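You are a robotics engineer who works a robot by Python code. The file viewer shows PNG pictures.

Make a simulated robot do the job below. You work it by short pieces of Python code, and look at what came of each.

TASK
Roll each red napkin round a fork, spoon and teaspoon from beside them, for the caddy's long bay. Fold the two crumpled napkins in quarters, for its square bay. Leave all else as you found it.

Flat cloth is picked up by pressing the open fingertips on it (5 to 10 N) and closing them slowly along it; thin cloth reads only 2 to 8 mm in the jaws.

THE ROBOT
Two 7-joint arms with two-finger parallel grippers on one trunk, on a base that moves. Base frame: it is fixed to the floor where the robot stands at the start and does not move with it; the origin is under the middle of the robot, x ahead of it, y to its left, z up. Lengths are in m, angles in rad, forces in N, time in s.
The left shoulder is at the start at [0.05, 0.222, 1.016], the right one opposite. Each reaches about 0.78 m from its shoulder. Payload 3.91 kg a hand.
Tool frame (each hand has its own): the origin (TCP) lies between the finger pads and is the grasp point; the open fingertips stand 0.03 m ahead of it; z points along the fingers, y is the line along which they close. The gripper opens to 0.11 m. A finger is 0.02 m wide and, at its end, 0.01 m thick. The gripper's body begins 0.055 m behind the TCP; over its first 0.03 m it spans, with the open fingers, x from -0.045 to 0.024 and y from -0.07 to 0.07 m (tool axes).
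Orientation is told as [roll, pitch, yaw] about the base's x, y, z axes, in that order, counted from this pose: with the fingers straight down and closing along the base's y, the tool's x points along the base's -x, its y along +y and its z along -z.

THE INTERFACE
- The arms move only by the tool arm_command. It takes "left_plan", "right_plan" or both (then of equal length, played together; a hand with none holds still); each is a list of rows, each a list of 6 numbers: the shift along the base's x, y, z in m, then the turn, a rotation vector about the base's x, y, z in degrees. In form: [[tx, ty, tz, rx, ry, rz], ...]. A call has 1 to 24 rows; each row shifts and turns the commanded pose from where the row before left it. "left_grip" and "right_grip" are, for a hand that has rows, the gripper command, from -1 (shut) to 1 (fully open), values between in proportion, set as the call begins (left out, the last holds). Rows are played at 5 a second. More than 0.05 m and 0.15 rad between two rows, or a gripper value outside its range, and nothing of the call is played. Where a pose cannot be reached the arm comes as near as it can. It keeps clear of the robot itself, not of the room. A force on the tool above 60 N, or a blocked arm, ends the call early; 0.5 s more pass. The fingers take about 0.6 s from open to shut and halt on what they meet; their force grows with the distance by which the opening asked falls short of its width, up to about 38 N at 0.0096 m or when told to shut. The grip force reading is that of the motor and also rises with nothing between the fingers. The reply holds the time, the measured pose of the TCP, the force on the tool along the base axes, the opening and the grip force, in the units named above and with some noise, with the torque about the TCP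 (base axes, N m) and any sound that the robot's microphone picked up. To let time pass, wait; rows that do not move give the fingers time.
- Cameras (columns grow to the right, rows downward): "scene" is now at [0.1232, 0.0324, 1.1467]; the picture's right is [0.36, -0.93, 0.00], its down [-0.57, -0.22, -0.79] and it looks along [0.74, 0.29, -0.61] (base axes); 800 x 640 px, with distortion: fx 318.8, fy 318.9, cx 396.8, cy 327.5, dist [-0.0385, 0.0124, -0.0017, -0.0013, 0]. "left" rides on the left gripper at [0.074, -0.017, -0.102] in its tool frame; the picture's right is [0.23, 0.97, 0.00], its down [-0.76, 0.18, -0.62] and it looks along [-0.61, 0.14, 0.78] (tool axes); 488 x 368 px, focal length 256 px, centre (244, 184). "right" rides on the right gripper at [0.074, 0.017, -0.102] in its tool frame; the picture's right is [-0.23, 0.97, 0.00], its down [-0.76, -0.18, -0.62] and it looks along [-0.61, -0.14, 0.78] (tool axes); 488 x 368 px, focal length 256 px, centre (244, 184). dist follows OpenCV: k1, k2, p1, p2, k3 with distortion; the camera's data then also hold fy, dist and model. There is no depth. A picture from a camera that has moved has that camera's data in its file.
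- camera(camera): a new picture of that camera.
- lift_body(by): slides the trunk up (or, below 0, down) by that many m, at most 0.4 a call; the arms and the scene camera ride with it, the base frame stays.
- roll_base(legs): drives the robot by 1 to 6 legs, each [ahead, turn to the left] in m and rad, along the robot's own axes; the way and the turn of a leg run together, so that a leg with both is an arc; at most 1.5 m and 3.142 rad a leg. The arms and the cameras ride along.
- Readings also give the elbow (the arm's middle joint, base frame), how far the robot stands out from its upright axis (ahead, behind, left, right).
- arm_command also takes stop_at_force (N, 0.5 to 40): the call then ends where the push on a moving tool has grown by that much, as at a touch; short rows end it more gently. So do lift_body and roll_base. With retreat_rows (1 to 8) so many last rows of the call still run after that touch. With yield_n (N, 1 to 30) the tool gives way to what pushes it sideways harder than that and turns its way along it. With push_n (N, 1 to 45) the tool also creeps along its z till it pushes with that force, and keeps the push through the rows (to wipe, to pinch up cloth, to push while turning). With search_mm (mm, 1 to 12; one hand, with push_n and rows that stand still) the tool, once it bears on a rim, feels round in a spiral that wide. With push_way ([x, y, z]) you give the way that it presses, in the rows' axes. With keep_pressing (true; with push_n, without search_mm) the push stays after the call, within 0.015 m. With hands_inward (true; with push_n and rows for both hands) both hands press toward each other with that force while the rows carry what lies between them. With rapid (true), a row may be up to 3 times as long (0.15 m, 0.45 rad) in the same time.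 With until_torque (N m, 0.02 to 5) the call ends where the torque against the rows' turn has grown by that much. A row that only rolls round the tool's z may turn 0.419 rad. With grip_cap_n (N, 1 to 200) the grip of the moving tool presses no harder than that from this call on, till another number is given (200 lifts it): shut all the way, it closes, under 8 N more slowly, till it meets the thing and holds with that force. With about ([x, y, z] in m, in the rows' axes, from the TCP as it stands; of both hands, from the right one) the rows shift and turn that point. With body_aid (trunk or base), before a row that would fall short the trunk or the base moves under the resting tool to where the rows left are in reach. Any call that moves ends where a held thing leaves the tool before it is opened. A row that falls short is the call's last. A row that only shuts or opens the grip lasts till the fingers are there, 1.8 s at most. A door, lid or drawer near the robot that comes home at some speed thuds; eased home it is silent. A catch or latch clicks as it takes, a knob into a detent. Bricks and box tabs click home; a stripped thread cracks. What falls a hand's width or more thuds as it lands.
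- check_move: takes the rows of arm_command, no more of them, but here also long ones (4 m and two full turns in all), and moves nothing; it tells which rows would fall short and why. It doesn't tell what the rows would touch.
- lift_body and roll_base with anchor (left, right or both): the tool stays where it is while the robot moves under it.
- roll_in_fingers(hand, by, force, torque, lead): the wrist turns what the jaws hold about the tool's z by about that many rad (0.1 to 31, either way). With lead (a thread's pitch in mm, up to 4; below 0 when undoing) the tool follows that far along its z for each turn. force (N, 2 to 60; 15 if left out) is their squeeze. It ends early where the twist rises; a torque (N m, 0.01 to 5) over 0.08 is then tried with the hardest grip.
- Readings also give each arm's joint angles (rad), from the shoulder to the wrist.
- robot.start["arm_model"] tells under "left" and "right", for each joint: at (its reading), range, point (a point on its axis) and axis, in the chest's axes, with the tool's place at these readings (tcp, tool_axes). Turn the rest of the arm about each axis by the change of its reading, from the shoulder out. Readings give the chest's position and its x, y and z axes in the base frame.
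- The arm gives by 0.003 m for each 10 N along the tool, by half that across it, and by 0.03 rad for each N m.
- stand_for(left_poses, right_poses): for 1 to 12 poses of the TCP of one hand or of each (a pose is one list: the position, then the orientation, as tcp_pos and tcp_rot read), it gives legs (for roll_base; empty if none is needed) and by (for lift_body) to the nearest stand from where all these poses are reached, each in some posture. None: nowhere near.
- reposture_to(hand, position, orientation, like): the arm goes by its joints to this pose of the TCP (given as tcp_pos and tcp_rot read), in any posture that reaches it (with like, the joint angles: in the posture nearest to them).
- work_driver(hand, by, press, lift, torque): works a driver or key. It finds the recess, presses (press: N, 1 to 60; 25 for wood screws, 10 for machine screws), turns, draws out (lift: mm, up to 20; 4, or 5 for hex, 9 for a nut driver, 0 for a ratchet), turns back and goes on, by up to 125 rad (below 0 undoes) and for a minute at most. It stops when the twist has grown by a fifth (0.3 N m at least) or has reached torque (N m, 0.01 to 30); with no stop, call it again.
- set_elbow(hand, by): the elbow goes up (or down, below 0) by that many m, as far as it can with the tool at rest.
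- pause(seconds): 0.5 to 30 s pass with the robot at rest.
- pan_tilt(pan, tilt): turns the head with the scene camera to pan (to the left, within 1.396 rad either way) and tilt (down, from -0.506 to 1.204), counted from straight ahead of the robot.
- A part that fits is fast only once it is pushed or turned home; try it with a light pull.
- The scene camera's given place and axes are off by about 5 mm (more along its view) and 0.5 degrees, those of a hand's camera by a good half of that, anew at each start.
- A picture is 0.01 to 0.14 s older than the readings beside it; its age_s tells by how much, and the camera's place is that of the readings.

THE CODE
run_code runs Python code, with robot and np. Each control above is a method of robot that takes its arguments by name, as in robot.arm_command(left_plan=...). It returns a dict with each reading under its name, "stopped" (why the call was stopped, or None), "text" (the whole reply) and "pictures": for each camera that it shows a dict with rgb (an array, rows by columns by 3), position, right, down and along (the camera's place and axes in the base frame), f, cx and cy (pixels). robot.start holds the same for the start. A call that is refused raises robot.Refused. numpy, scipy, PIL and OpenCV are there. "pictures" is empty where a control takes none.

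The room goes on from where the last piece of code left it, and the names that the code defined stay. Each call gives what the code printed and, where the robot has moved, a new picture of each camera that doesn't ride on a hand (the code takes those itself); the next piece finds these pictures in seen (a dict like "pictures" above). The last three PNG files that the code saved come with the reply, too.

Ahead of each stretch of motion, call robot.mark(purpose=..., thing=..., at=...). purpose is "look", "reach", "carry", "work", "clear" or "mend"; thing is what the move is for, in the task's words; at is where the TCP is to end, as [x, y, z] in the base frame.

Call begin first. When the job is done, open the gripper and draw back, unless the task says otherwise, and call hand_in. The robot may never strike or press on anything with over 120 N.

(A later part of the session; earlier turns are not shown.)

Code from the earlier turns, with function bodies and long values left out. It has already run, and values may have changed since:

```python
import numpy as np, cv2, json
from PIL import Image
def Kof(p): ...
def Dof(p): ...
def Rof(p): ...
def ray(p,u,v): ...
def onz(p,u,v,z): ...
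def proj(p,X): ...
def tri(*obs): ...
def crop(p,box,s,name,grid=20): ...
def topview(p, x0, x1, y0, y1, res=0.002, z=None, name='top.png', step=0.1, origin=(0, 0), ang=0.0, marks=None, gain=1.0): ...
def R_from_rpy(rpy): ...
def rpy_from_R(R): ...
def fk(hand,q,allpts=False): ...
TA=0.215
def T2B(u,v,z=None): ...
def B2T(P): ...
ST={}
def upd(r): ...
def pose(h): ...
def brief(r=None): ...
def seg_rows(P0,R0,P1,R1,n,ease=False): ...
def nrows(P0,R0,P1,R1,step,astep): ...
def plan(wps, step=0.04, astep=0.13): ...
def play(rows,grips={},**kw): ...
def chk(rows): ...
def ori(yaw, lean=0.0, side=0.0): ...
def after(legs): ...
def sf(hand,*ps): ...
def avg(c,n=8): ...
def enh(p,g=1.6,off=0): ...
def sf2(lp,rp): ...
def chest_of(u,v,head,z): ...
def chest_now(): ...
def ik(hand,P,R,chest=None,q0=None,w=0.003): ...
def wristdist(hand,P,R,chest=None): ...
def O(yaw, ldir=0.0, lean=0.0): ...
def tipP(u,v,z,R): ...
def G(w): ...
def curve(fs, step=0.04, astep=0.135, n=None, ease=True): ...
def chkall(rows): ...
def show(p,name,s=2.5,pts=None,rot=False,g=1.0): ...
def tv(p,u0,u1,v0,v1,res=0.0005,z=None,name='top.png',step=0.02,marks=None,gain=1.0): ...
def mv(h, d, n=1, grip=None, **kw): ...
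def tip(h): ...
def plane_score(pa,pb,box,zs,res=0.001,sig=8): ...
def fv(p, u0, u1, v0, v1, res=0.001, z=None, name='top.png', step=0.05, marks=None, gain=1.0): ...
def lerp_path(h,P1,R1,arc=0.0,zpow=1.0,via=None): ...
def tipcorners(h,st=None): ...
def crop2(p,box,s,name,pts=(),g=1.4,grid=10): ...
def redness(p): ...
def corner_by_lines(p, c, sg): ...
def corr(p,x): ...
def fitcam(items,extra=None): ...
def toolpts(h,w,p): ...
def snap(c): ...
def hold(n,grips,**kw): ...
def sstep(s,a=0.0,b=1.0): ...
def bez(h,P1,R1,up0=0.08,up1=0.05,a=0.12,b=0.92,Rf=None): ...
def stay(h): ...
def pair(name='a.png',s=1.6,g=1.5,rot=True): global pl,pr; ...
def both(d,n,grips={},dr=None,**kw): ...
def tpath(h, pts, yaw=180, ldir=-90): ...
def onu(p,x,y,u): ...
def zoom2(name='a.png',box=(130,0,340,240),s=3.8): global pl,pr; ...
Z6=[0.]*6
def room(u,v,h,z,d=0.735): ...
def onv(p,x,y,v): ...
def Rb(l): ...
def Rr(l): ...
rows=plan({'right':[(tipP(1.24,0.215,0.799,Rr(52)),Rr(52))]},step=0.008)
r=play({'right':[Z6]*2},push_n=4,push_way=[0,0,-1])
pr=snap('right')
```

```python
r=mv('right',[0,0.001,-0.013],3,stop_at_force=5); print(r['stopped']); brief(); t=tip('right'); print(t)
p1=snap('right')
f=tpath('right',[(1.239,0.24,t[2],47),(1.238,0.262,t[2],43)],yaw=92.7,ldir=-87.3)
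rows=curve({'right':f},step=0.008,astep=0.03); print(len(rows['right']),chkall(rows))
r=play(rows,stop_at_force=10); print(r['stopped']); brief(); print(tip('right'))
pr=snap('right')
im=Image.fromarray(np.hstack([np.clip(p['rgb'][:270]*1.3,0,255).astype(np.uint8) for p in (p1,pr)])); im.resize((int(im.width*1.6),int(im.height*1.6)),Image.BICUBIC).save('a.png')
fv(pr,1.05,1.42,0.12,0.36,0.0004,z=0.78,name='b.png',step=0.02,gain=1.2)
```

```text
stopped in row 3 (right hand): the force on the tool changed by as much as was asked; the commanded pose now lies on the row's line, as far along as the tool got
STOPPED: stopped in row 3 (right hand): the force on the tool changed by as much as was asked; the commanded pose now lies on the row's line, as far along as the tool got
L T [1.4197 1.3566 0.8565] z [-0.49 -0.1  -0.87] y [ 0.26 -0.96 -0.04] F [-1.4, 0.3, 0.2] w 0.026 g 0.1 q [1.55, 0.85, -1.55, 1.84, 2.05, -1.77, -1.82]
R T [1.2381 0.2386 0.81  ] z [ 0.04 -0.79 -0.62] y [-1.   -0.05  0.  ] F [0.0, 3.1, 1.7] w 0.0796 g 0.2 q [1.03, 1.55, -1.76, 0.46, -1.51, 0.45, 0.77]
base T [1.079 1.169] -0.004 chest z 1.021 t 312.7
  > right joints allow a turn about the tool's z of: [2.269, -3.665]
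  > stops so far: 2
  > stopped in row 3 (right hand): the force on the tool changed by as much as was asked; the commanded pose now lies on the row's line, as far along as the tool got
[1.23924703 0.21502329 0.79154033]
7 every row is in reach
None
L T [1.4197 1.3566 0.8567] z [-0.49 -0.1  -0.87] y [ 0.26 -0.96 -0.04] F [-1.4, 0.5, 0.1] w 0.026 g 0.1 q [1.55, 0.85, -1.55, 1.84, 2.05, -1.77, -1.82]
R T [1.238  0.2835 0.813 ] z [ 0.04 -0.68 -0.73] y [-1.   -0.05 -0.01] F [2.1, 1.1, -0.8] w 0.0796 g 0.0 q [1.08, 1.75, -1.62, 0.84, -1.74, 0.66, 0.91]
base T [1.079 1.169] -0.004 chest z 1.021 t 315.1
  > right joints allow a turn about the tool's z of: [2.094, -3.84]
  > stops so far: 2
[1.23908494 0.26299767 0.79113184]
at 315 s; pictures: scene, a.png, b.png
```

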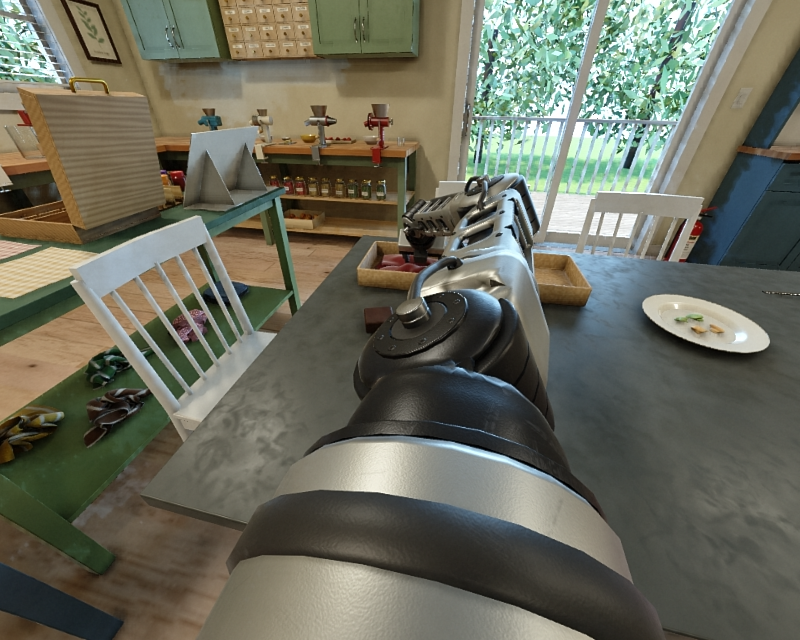

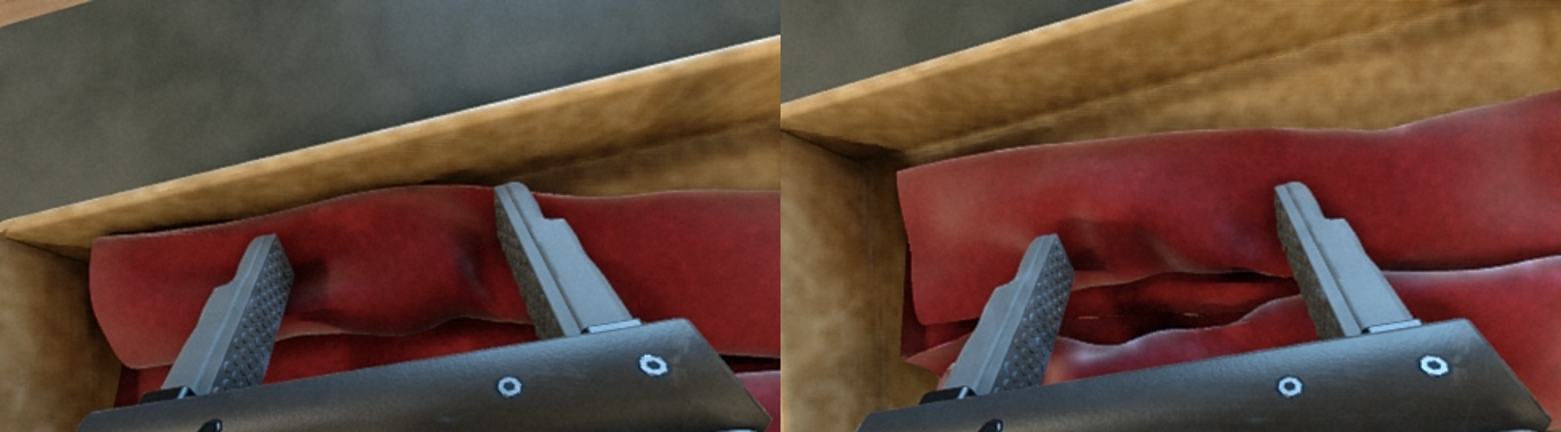

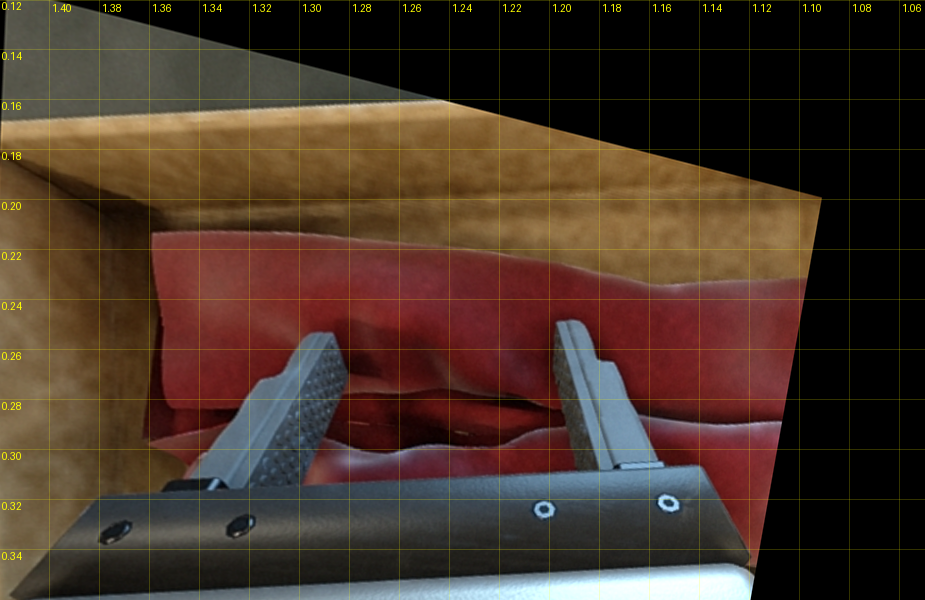

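```python
f=tpath('right',[(1.2385,0.272,0.7885,41),(1.238,0.281,0.787,39),(1.238,0.285,0.81,38),(1.235,0.295,0.885,40)],yaw=92.7,ldir=-87.3)
rows=curve({'right':f},step=0.012,astep=0.04); print(len(rows['right']),chkall(rows))
r=play(rows); print(r['stopped']); brief(); print(tip('right'))
robot.mark(purpose='clear',thing='red rolls in the long bay',at=[float(x) for x in pose('right')[0]])
pr=avg('right',3); show(pr,'a.png',s=2.2,g=1.3)
fv(pr,1.0,1.42,0.14,0.42,0.0004,z=0.78,name='b.png',step=0.02,gain=1.2)
Sc=avg('scene',5); crop(Sc,(340,200,500,320),8,'c.png',grid=10)
```

```text
12 every row is in reach
None
L T [1.4198 1.3565 0.8566] z [-0.49 -0.1  -0.87] y [ 0.26 -0.96 -0.04] F [-1.4, 0.7, -0.2] w 0.026 g 0.1 q [1.55, 0.85, -1.55, 1.84, 2.05, -1.77, -1.82]
R T [1.2337 0.3133 0.9083] z [ 0.03 -0.63 -0.77] y [-1.   -0.05 -0.  ] F [1.1, 1.1, -1.7] w 0.0796 g 0.1 q [1.1, 1.92, -1.26, 1.05, -1.85, 1.01, 0.82]
base T [1.079 1.169] -0.004 chest z 1.0205 t 317.9
  > right joints allow a turn about the tool's z of: [2.269, -3.84]
  > stops so far: 2
[1.23460714 0.29426627 0.88512447]
at 318 s; pictures: scene, a.png, b.png, c.png
```

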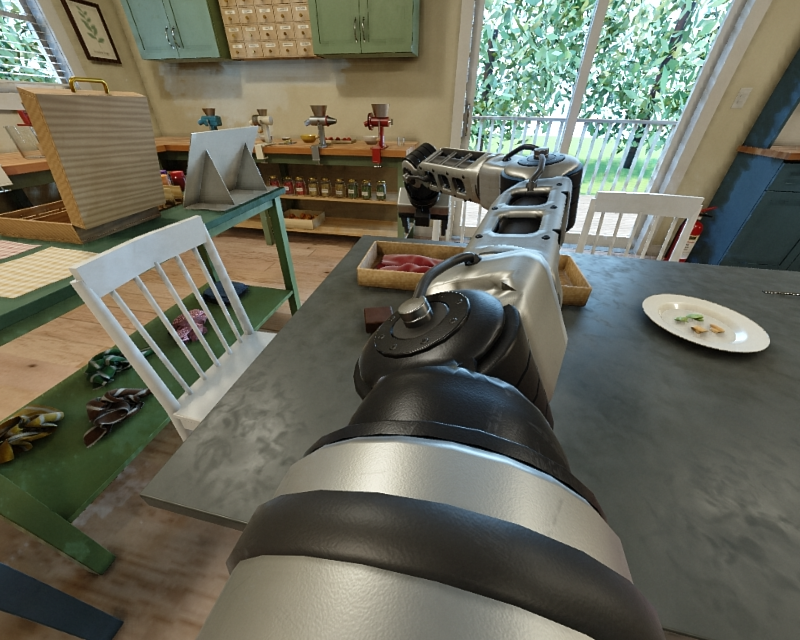

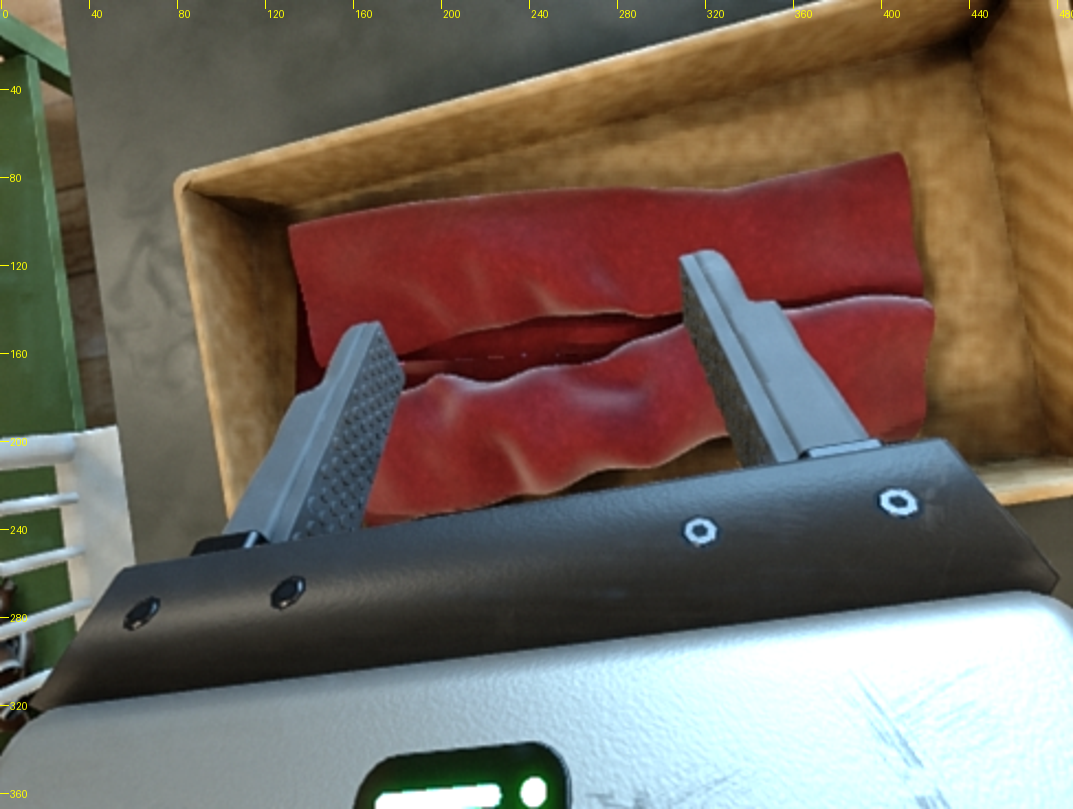

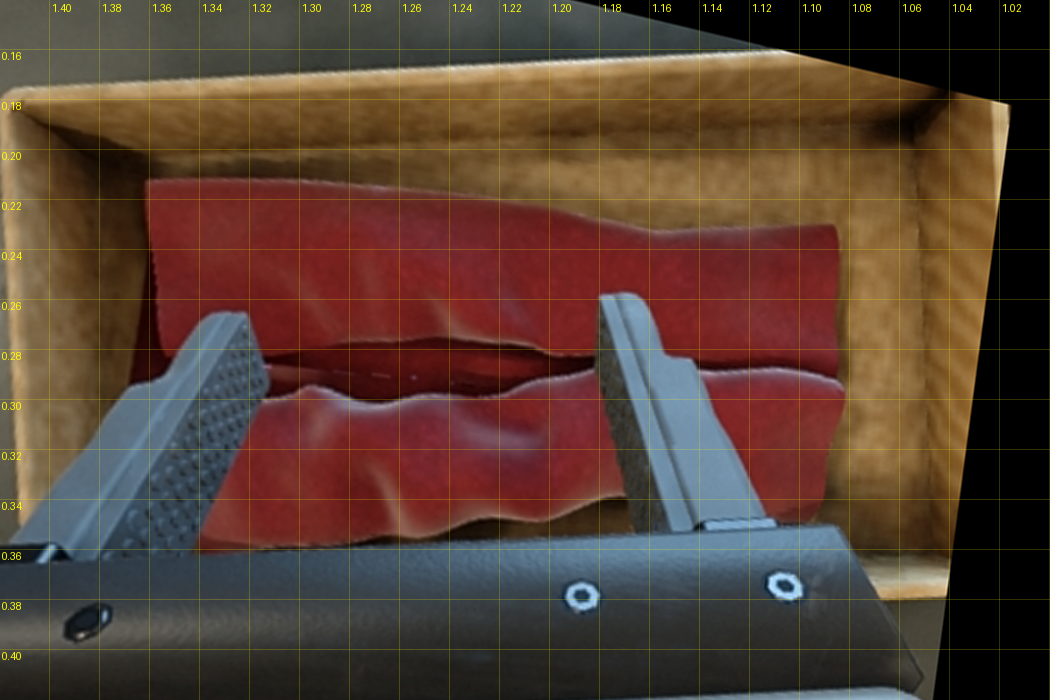

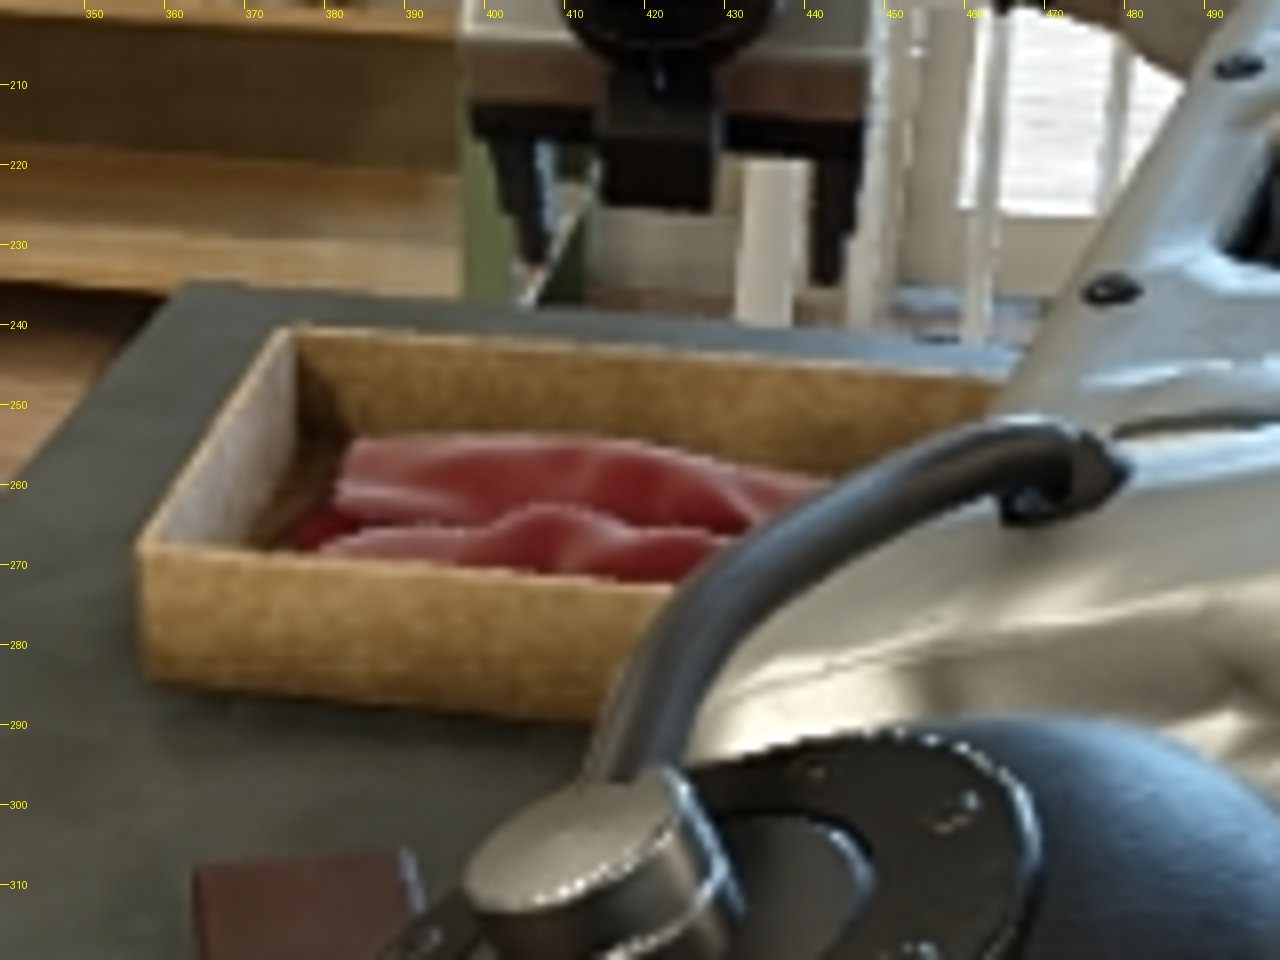

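```python
robot.mark(purpose='reach',thing='white crumpled napkin',at=[float(x) for x in tipP(0.39,0.51,0.765,O(92,-90,12))])
Rt=O(182,0,8)
rows=curve({'right':bez('right',tipP(1.46,0.98,0.87,Rt),Rt,[0.03,0.15,0.03],[0.0,-0.25,0.04],a=0.0,b=1.0)},step=0.047,astep=0.13)
print(len(rows['right']),chkall(rows))
r=play(rows,{'right':G(0.045)}); print(r['stopped']); brief()
Sc=avg('scene',3); fv(Sc,0.7,1.5,0.1,0.97,0.001,name='a.png',step=0.1,gain=1.3)
r=upd(robot.lift_body(by=0.09)); print(r['stopped'])
r=upd(robot.pan_tilt(pan=-0.1,tilt=0.85))
print(after([[-0.379,0],[-0.219,-0.972]]),after([[-0.379,0],[-0.219,-0.972],[0.15,-0.6]]))
```

```text
17 every row is in reach
None
L T [1.4199 1.3565 0.8562] z [-0.49 -0.1  -0.87] y [ 0.26 -0.96 -0.04] F [0.0, 1.9, -0.3] w 0.026 g 0.1 q [1.55, 0.85, -1.55, 1.84, 2.05, -1.77, -1.83]
R T [1.4561 0.9809 0.8991] z [ 0.14 -0.   -0.99] y [ 0.04 -1.    0.01] F [-1.1, -1.9, 0.6] w 0.0452 g 0.1 q [1.45, 0.91, -1.19, 2.15, -1.61, 1.8, 1.17]
base T [1.079 1.169] -0.004 chest z 1.024 t 321.6
  > right joints allow a turn about the tool's z of: [1.745, -4.189]
  > stops so far: 2
None
(array([0.514, 1.269]), -0.976) (array([0.557, 1.128]), -1.576)
at 325 s; pictures: scene, a.png
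```

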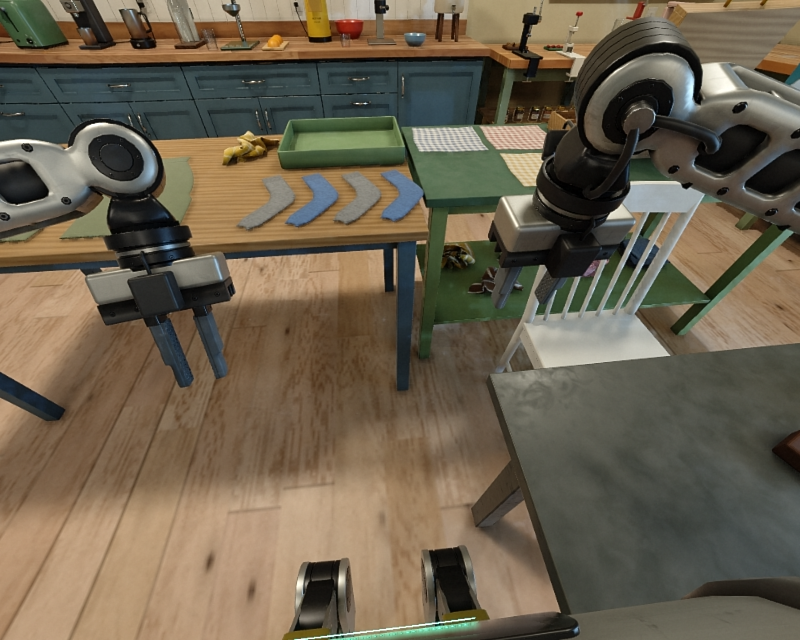

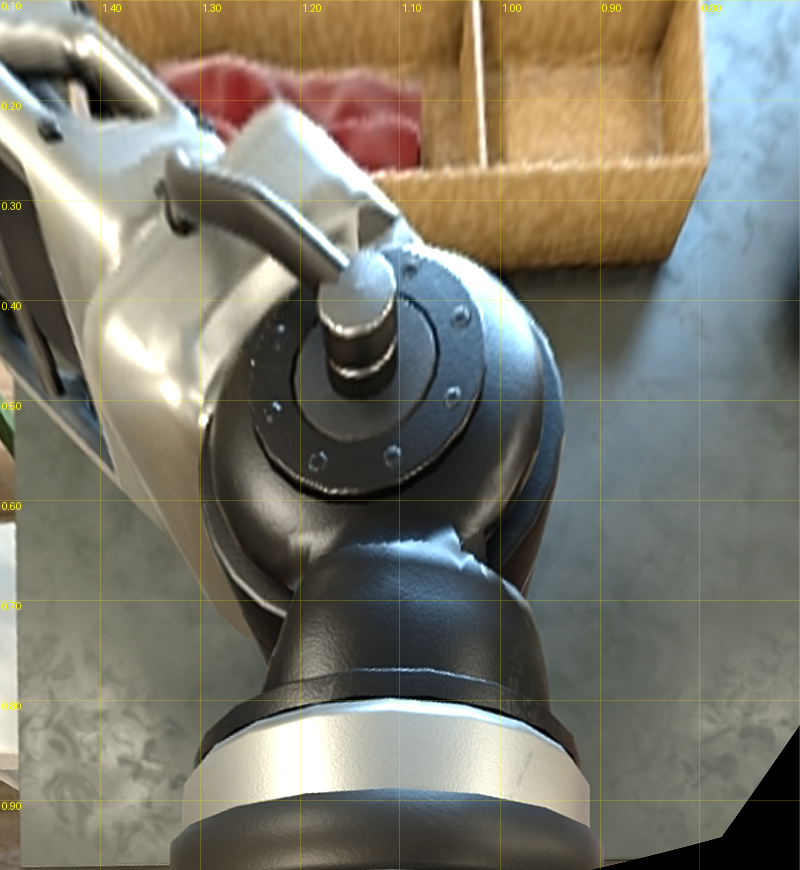

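```python
r=upd(robot.roll_base(legs=[[-0.379,0.0],[-0.219,-0.972]])); print(r['stopped']); brief()
x,y,a=ST['robot x, y, heading']; b=B2T([x,y]); hd=a-TA
dt=-np.pi/2-hd; rad=(b[1]-1.125)/np.cos(hd); leg=[float(-rad*dt),float(dt)]; print(leg,after([leg]))
Sc1=avg('scene',6)
```

```text
None
L T [0.8605 1.0889 0.9468] z [-0.35  0.36 -0.87] y [-0.66 -0.75 -0.04] F [0.3, 1.1, -1.2] w 0.026 g 0.0 q [1.55, 0.85, -1.55, 1.84, 2.05, -1.77, -1.83]
R T [0.5646 0.8533 0.9894] z [ 0.08 -0.12 -0.99] y [-0.82 -0.58  0.  ] F [0.4, -0.4, -0.3] w 0.0452 g 0.0 q [1.45, 0.91, -1.19, 2.16, -1.61, 1.8, 1.17]
base T [0.519 1.275] -0.999 chest z 1.1141 t 330.0
  > stops so far: 2
[0.15896821866094496, -0.5717963267948966] (array([0.563, 1.125]), -1.571)
at 330 s; pictures: scene
```

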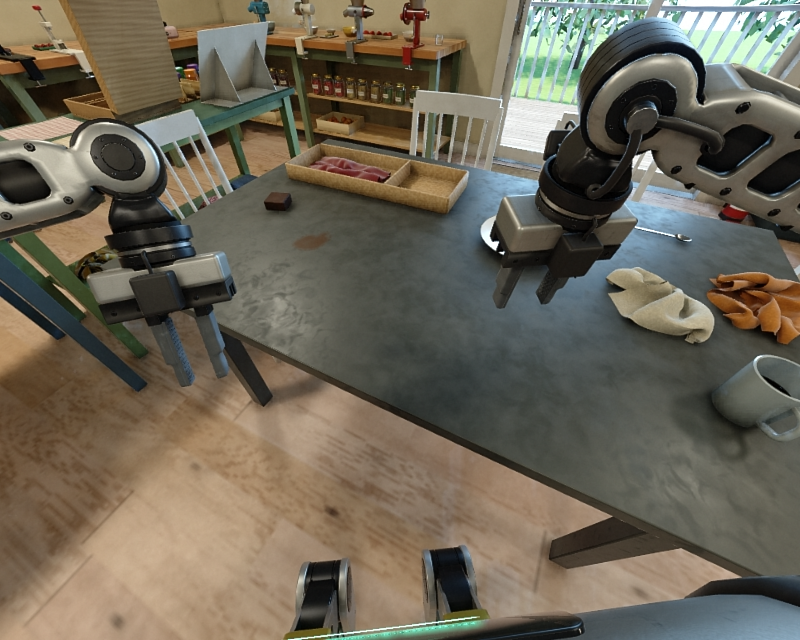

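```python
r=upd(robot.roll_base(legs=[leg])); print(r['stopped']); brief()
Sc=avg('scene',10); pr=avg('right',5)
print(proj(Sc,T2B(0.3,0.5,0.78)),proj(Sc,T2B(0.1,0.4,0.78)))
show(pr,'b.png',s=2.2,g=1.2)
crop(Sc1,(590,250,800,360),7,'c.png',grid=10)
```

```text
None
L T [0.7508 0.7885 0.9469] z [-0.1   0.49 -0.87] y [-0.96 -0.27 -0.04] F [0.7, 0.1, -0.7] w 0.026 g 0.0 q [1.55, 0.85, -1.55, 1.84, 2.05, -1.77, -1.83]
R T [0.3756 0.7474 0.9892] z [ 0.   -0.14 -0.99] y [-1.   -0.05  0.  ] F [0.2, -0.2, 0.5] w 0.0452 g 0.1 q [1.45, 0.91, -1.19, 2.16, -1.61, 1.8, 1.17]
base T [0.562 1.132] -1.56 chest z 1.1141 t 332.2
  > stops so far: 2
[[491.41579152 279.76542919]] [[560.3429015  248.95702635]]
at 332 s; pictures: scene, b.png, c.png
```

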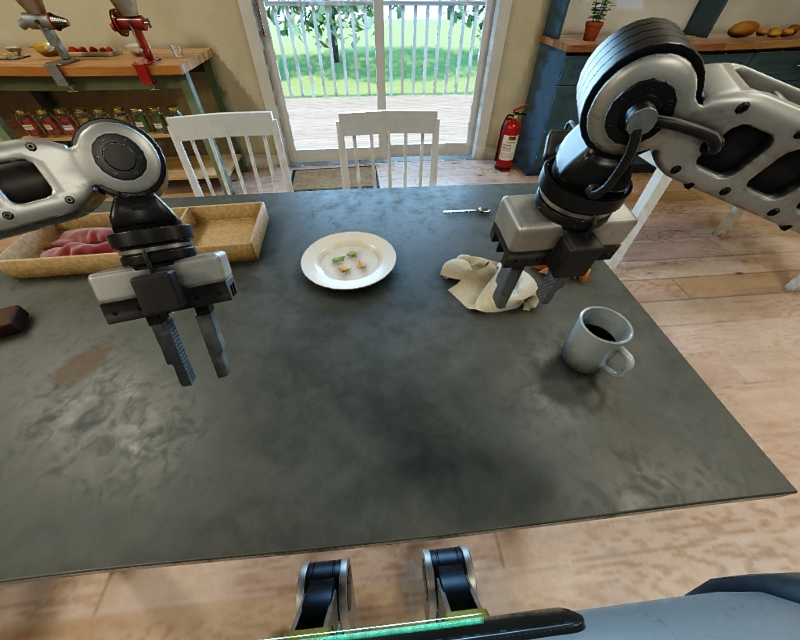

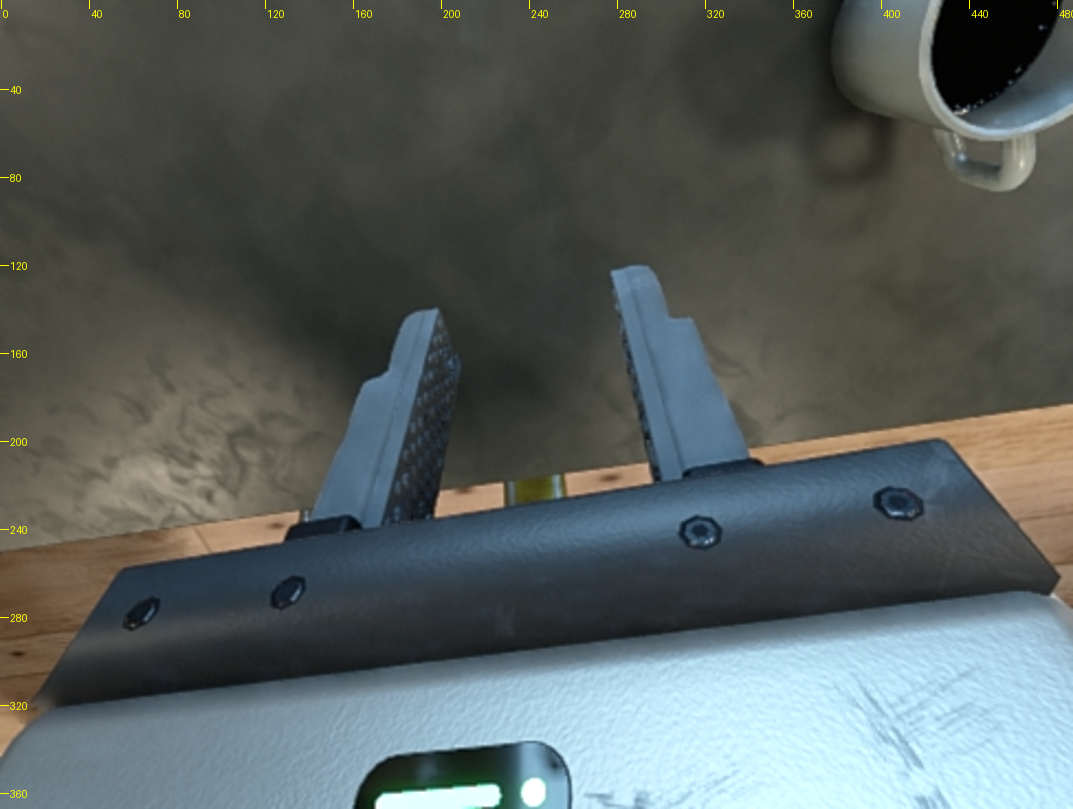

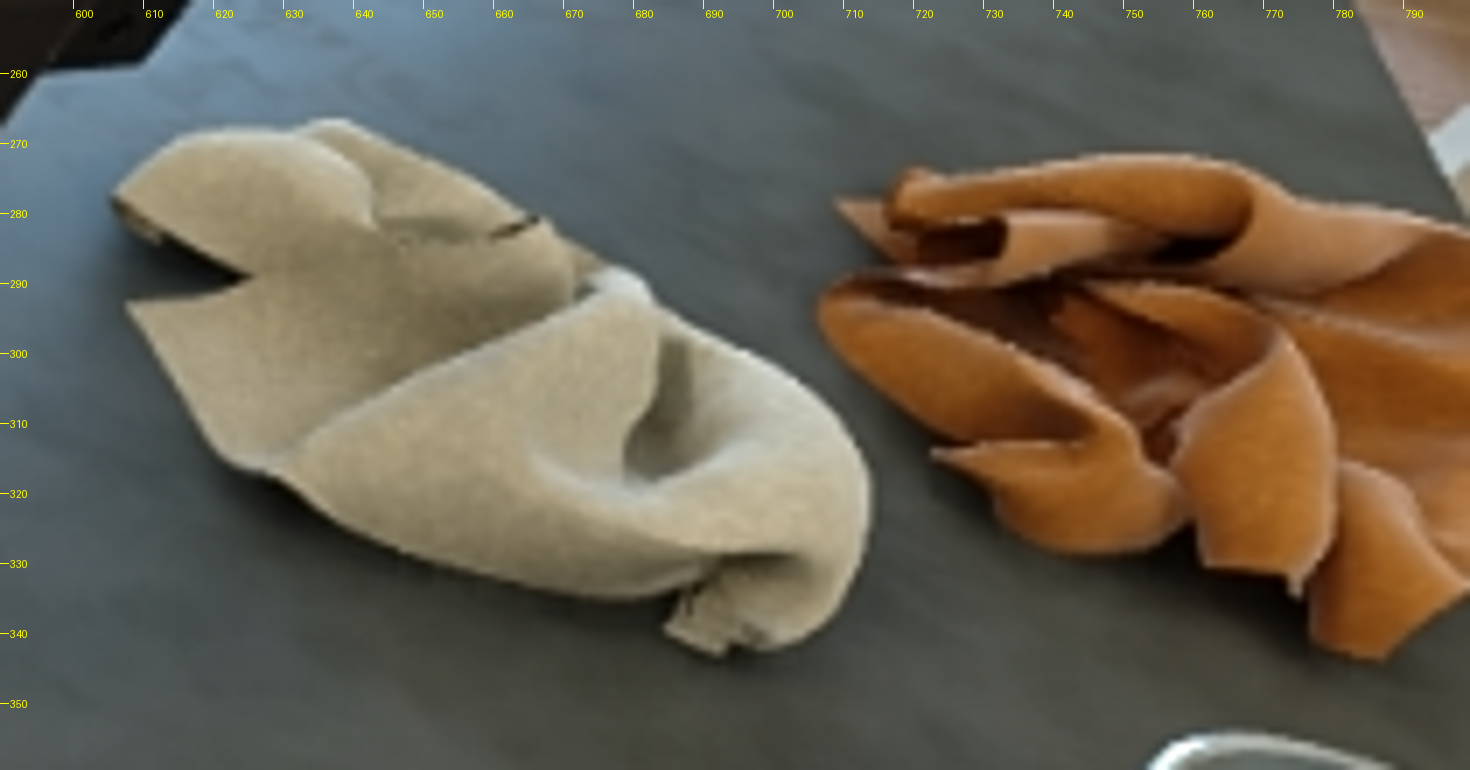

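```python
crop(Sc,(425,240,565,325),10,'a.png',grid=10)
X,e=tri((Sc1,607.5,293),(Sc,447.3,289.3)); print(B2T(X).round(3),e)
print(B2T(onz(Sc,447.3,289.3,0.762)).round(3),B2T(onz(Sc1,607.5,293,0.762)).round(3))
fv(Sc,0.18,0.50,0.35,0.63,0.0004,z=0.765,name='b.png',step=0.02,gain=1.1)
```

```text
[0.396 0.505 0.764] [0.0001, 0.0001]
[0.395 0.504 0.762] [0.395 0.503 0.762]
at 332 s; pictures: a.png, b.png
```

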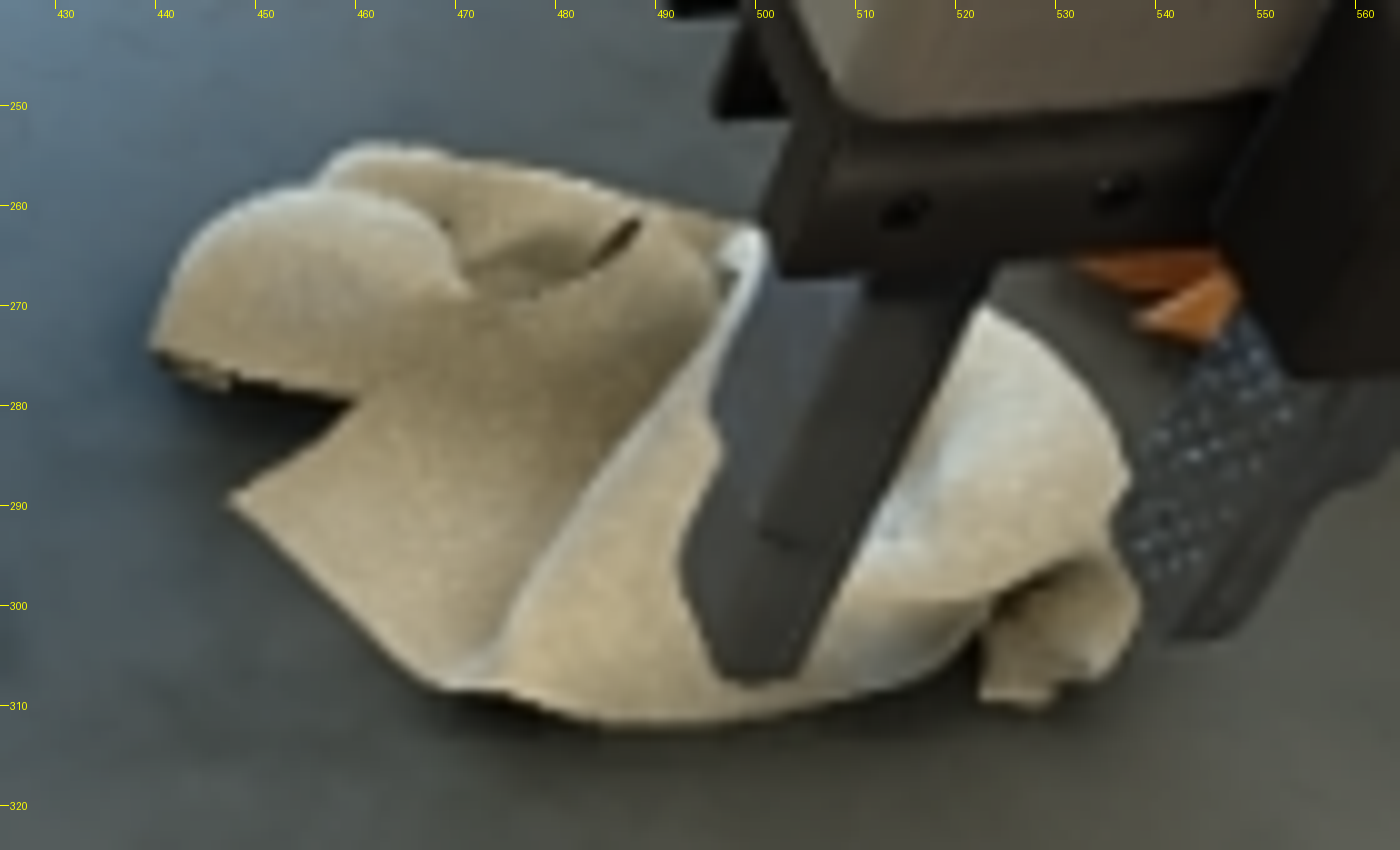

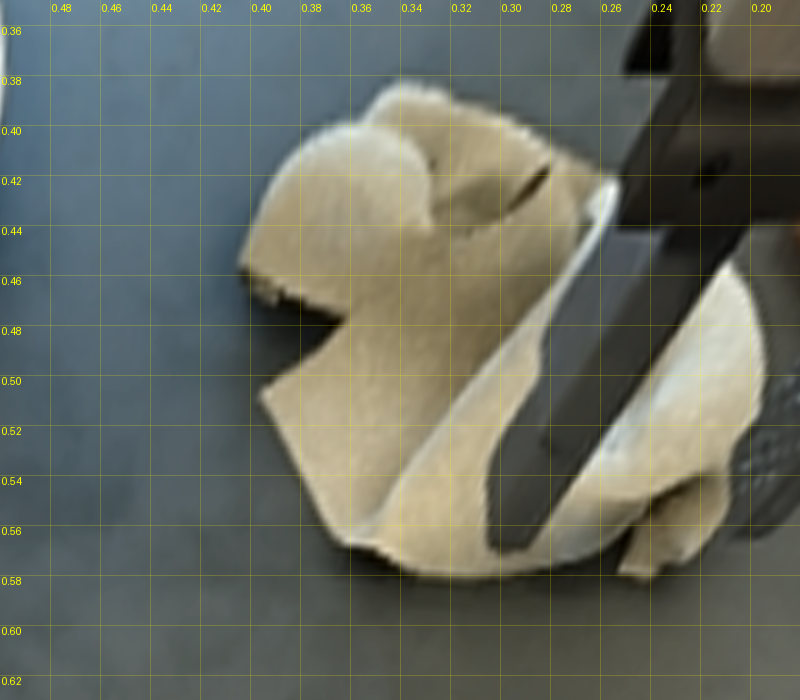

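```python
Rw=O(79,-101,8)
rows=curve({'right':bez('right',tipP(0.380,0.509,0.815,Rw),Rw,[0,-0.08,-0.02],[0,0.02,0.06])},step=0.04)
print(len(rows['right']),chkall(rows))
r=play(rows,{'right':G(0.044)}); print(r['stopped']); brief()
pr=avg('right',5); show(pr,'a.png',s=2.2,g=1.0)
fv(pr,0.22,0.48,0.42,0.62,0.0003,z=0.764,name='b.png',step=0.02,gain=1.0)
Sc=avg('scene',6)
```

```text
9 every row is in reach
None
L T [0.7505 0.7881 0.947 ] z [-0.1   0.49 -0.87] y [-0.96 -0.28 -0.04] F [1.0, 0.6, -0.4] w 0.026 g 0.0 q [1.55, 0.85, -1.55, 1.84, 2.05, -1.77, -1.83]
R T [0.3803 0.5132 0.8443] z [-0.03 -0.13 -0.99] y [-0.98  0.19  0.  ] F [1.8, 0.8, 0.7] w 0.0452 g 0.1 q [1.33, 0.35, -1.35, 0.87, -1.92, 1.43, 0.72]
base T [0.562 1.132] -1.56 chest z 1.1141 t 334.3
  > right joints allow a turn about the tool's z of: [2.269, -3.665]
  > stops so far: 2
at 334 s; pictures: scene, a.png, b.png
```

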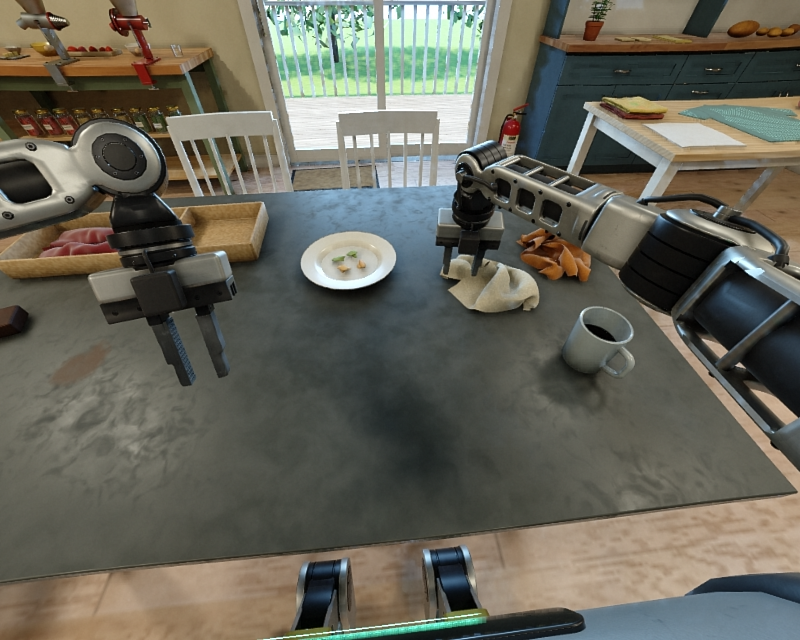

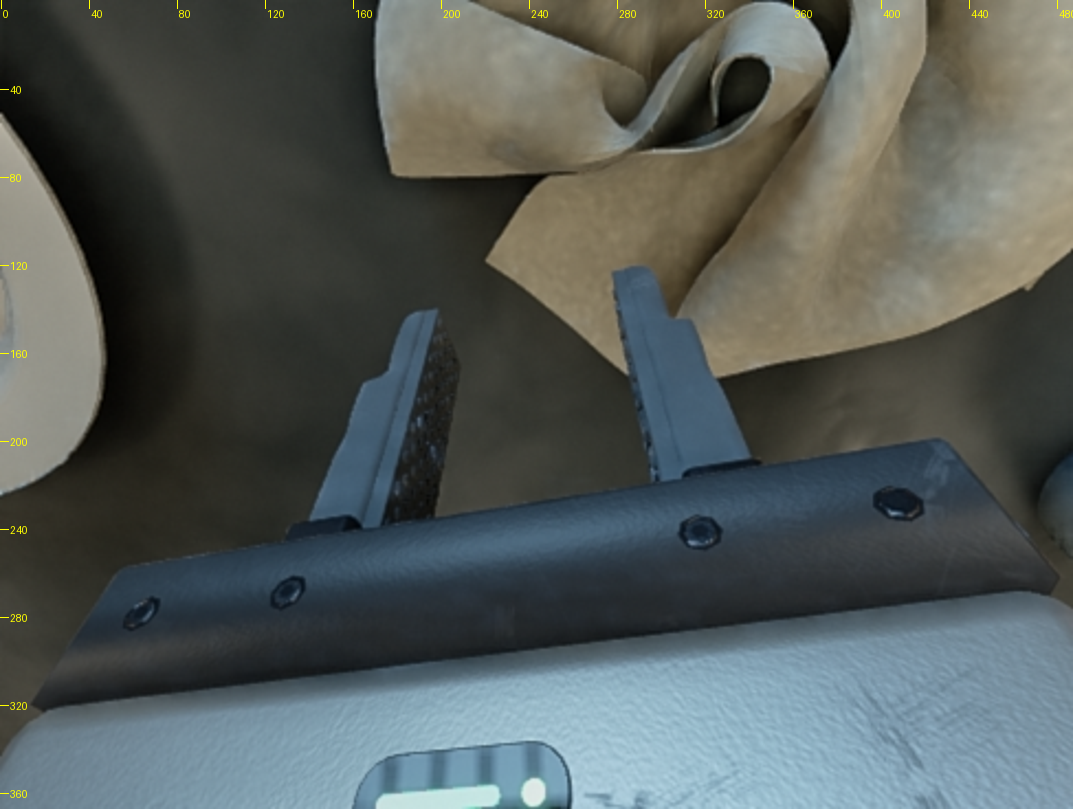

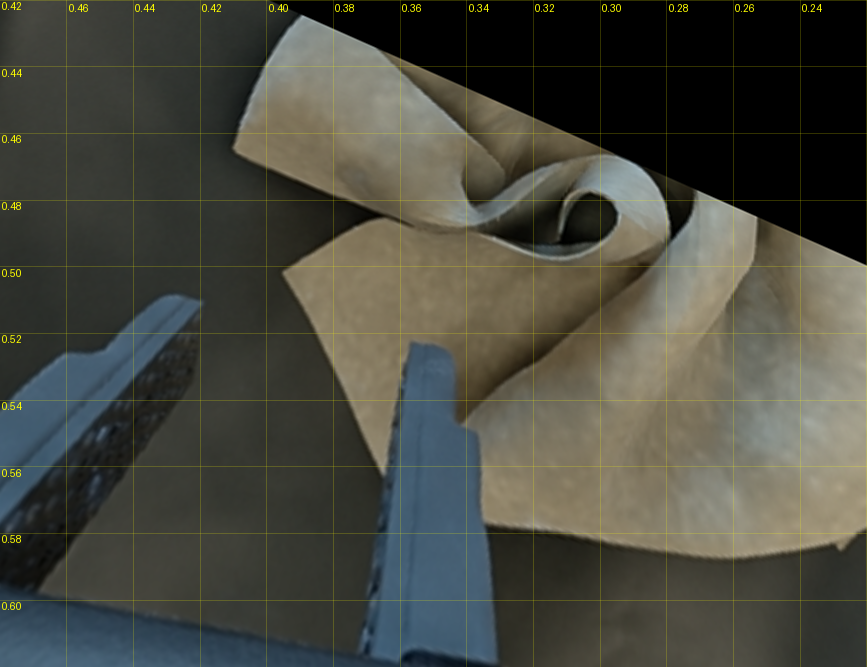

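```python
def dirv(a): return np.array([np.cos(np.radians(a)),np.sin(np.radians(a)),0.])
def pinch1(h,d,gap,n=None,push=7):
    # d: table direction from the outer pad to the inner pad
    r=play({h:[Z6]*3},push_n=push,push_way=[0,0,-1])
    if r['stopped']: print(r['stopped'])
    n=n or int(np.ceil(gap/0.018/0.2*0.85))
    r=mv(h,d*gap/2,n,grip=-1,push_n=push,push_way=[0,0,-1],grip_cap_n=7.5)
    if r['stopped']: print(r['stopped'])
    return r
Rw=O(73,-107,7); c=np.array([0.395,0.502,0])+dirv(163)*(0.045/2-0.004)
rows=curve({'right':bez('right',tipP(c[0],c[1],0.7628,Rw),Rw,-0.01,0.02)},step=0.013)
print(len(rows['right']),chkall(rows))
r=play(rows); print(r['stopped']); brief()
p1=snap('right')
robot.mark(purpose='work',thing='pinch a corner of the white napkin',at=[float(x) for x in tipP(0.356,0.514,0.762,Rw)])
r=pinch1('right',dirv(163),0.045); brief()
pr=snap('right')
def two(p1,p2,name='a.png',g=1.2,s=1.6,rows=270):
    im=Image.fromarray(np.hstack([np.clip(p['rgb'][:rows]*float(g),0,255).astype(np.uint8) for p in (p1,p2)])); im.resize((int(im.width*s),int(im.height*s)),Image.BICUBIC).save(name)
two(p1,pr)
```

```text
5 every row is in reach
None
L T [0.7507 0.7881 0.947 ] z [-0.1   0.49 -0.87] y [-0.96 -0.28 -0.04] F [0.7, 0.6, -0.1] w 0.026 g 0.0 q [1.55, 0.85, -1.55, 1.84, 2.05, -1.77, -1.83]
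R T [0.3784 0.5106 0.7926] z [-0.03 -0.12 -0.99] y [-0.96  0.29 -0.  ] F [1.0, 1.0, 3.4] w 0.0452 g 0.1 q [1.26, 0.28, -1.36, 0.73, -1.95, 1.33, 0.76]
base T [0.562 1.131] -1.56 chest z 1.1141 t 335.7
  > right joints allow a turn about the tool's z of: [2.269, -3.665]
  > stops so far: 2
L T [0.7508 0.7888 0.9472] z [-0.1   0.49 -0.87] y [-0.96 -0.28 -0.04] F [0.8, 0.4, -0.1] w 0.026 g 0.2 q [1.55, 0.85, -1.55, 1.84, 2.05, -1.77, -1.83]
R T [0.359  0.517  0.7921] z [-0.04 -0.13 -0.99] y [-0.96  0.29 -0.  ] F [2.2, -0.8, 8.9] w 0.0026 g 4.9 q [1.24, 0.35, -1.36, 0.81, -1.95, 1.33, 0.77]
base T [0.562 1.132] -1.56 chest z 1.1141 t 339.3
  > right joints allow a turn about the tool's z of: [2.269, -3.665]
  > stops so far: 2
at 339 s; pictures: scene, a.png
```

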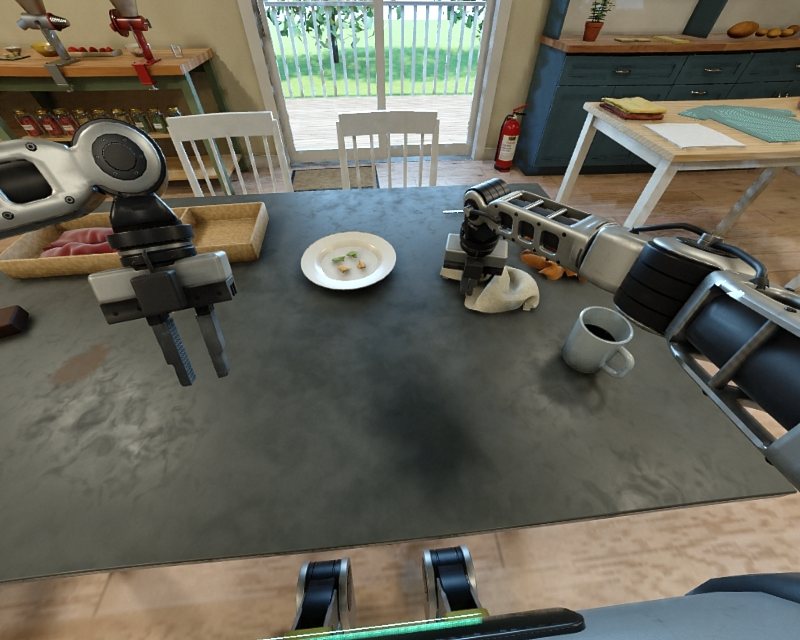

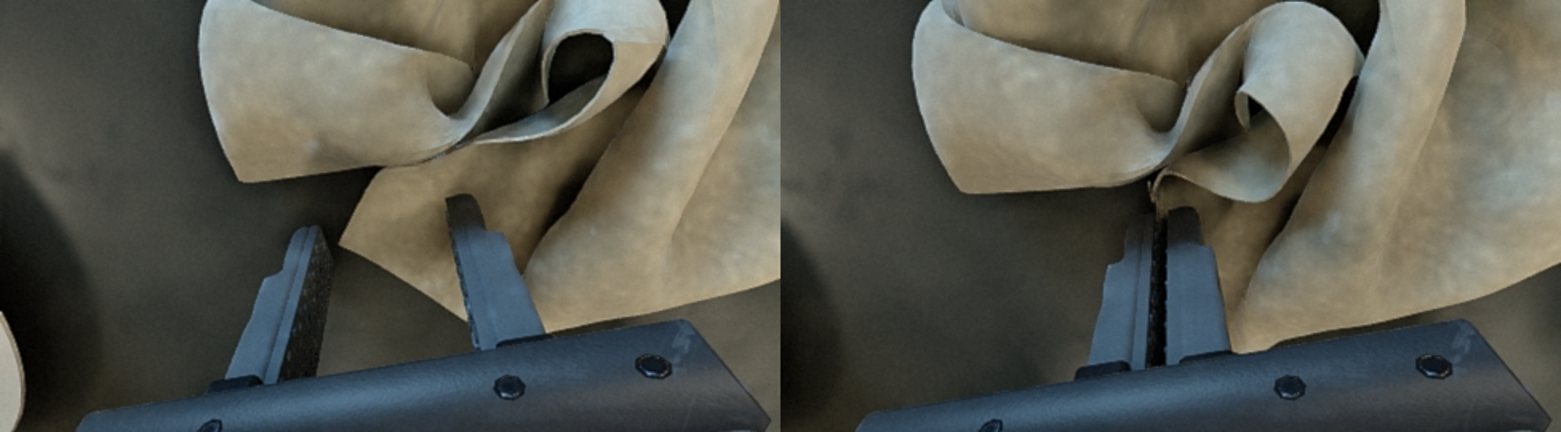

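```python
Rh=O(180,0,42); Ph=tipP(0.48,0.69,1.17,Rh)
robot.mark(purpose='work',thing='lift the white napkin by a corner to spread it',at=[float(x) for x in Ph])
rows=curve({'right':bez('right',Ph,Rh,0.22,[-0.08,-0.12,-0.04],a=0.15,b=1.0)},step=0.035,astep=0.12)
print(len(rows['right']),chkall(rows))
rows['right']=[[0,0,0.004,0,0,0]]+rows['right']
r=play(rows,{'right':-1},grip_cap_n=30); print(r['stopped']); brief()
upd(robot.pause(seconds=1.0))
Sc=avg('scene',4); pr=snap('right'); show(pr,'a.png',s=2.2)
```

```text
21 every row is in reach
None
L T [0.7505 0.7881 0.947 ] z [-0.1   0.49 -0.87] y [-0.96 -0.28 -0.04] F [0.3, 0.8, 0.0] w 0.026 g 0.1 q [1.55, 0.85, -1.55, 1.84, 2.05, -1.77, -1.83]
R T [0.4586 0.691  1.1921] z [ 0.67  0.01 -0.74] y [ 0.   -1.   -0.01] F [-1.4, -3.3, -0.3] w 0.002 g 37.6 q [1.59, 0.63, -0.8, 1.56, -1.15, 1.71, -0.44]
base T [0.562 1.131] -1.56 chest z 1.1141 t 344.3
  > right joints allow a turn about the tool's z of: [3.665, -2.618]
  > stops so far: 2
at 346 s; pictures: scene, a.png
```

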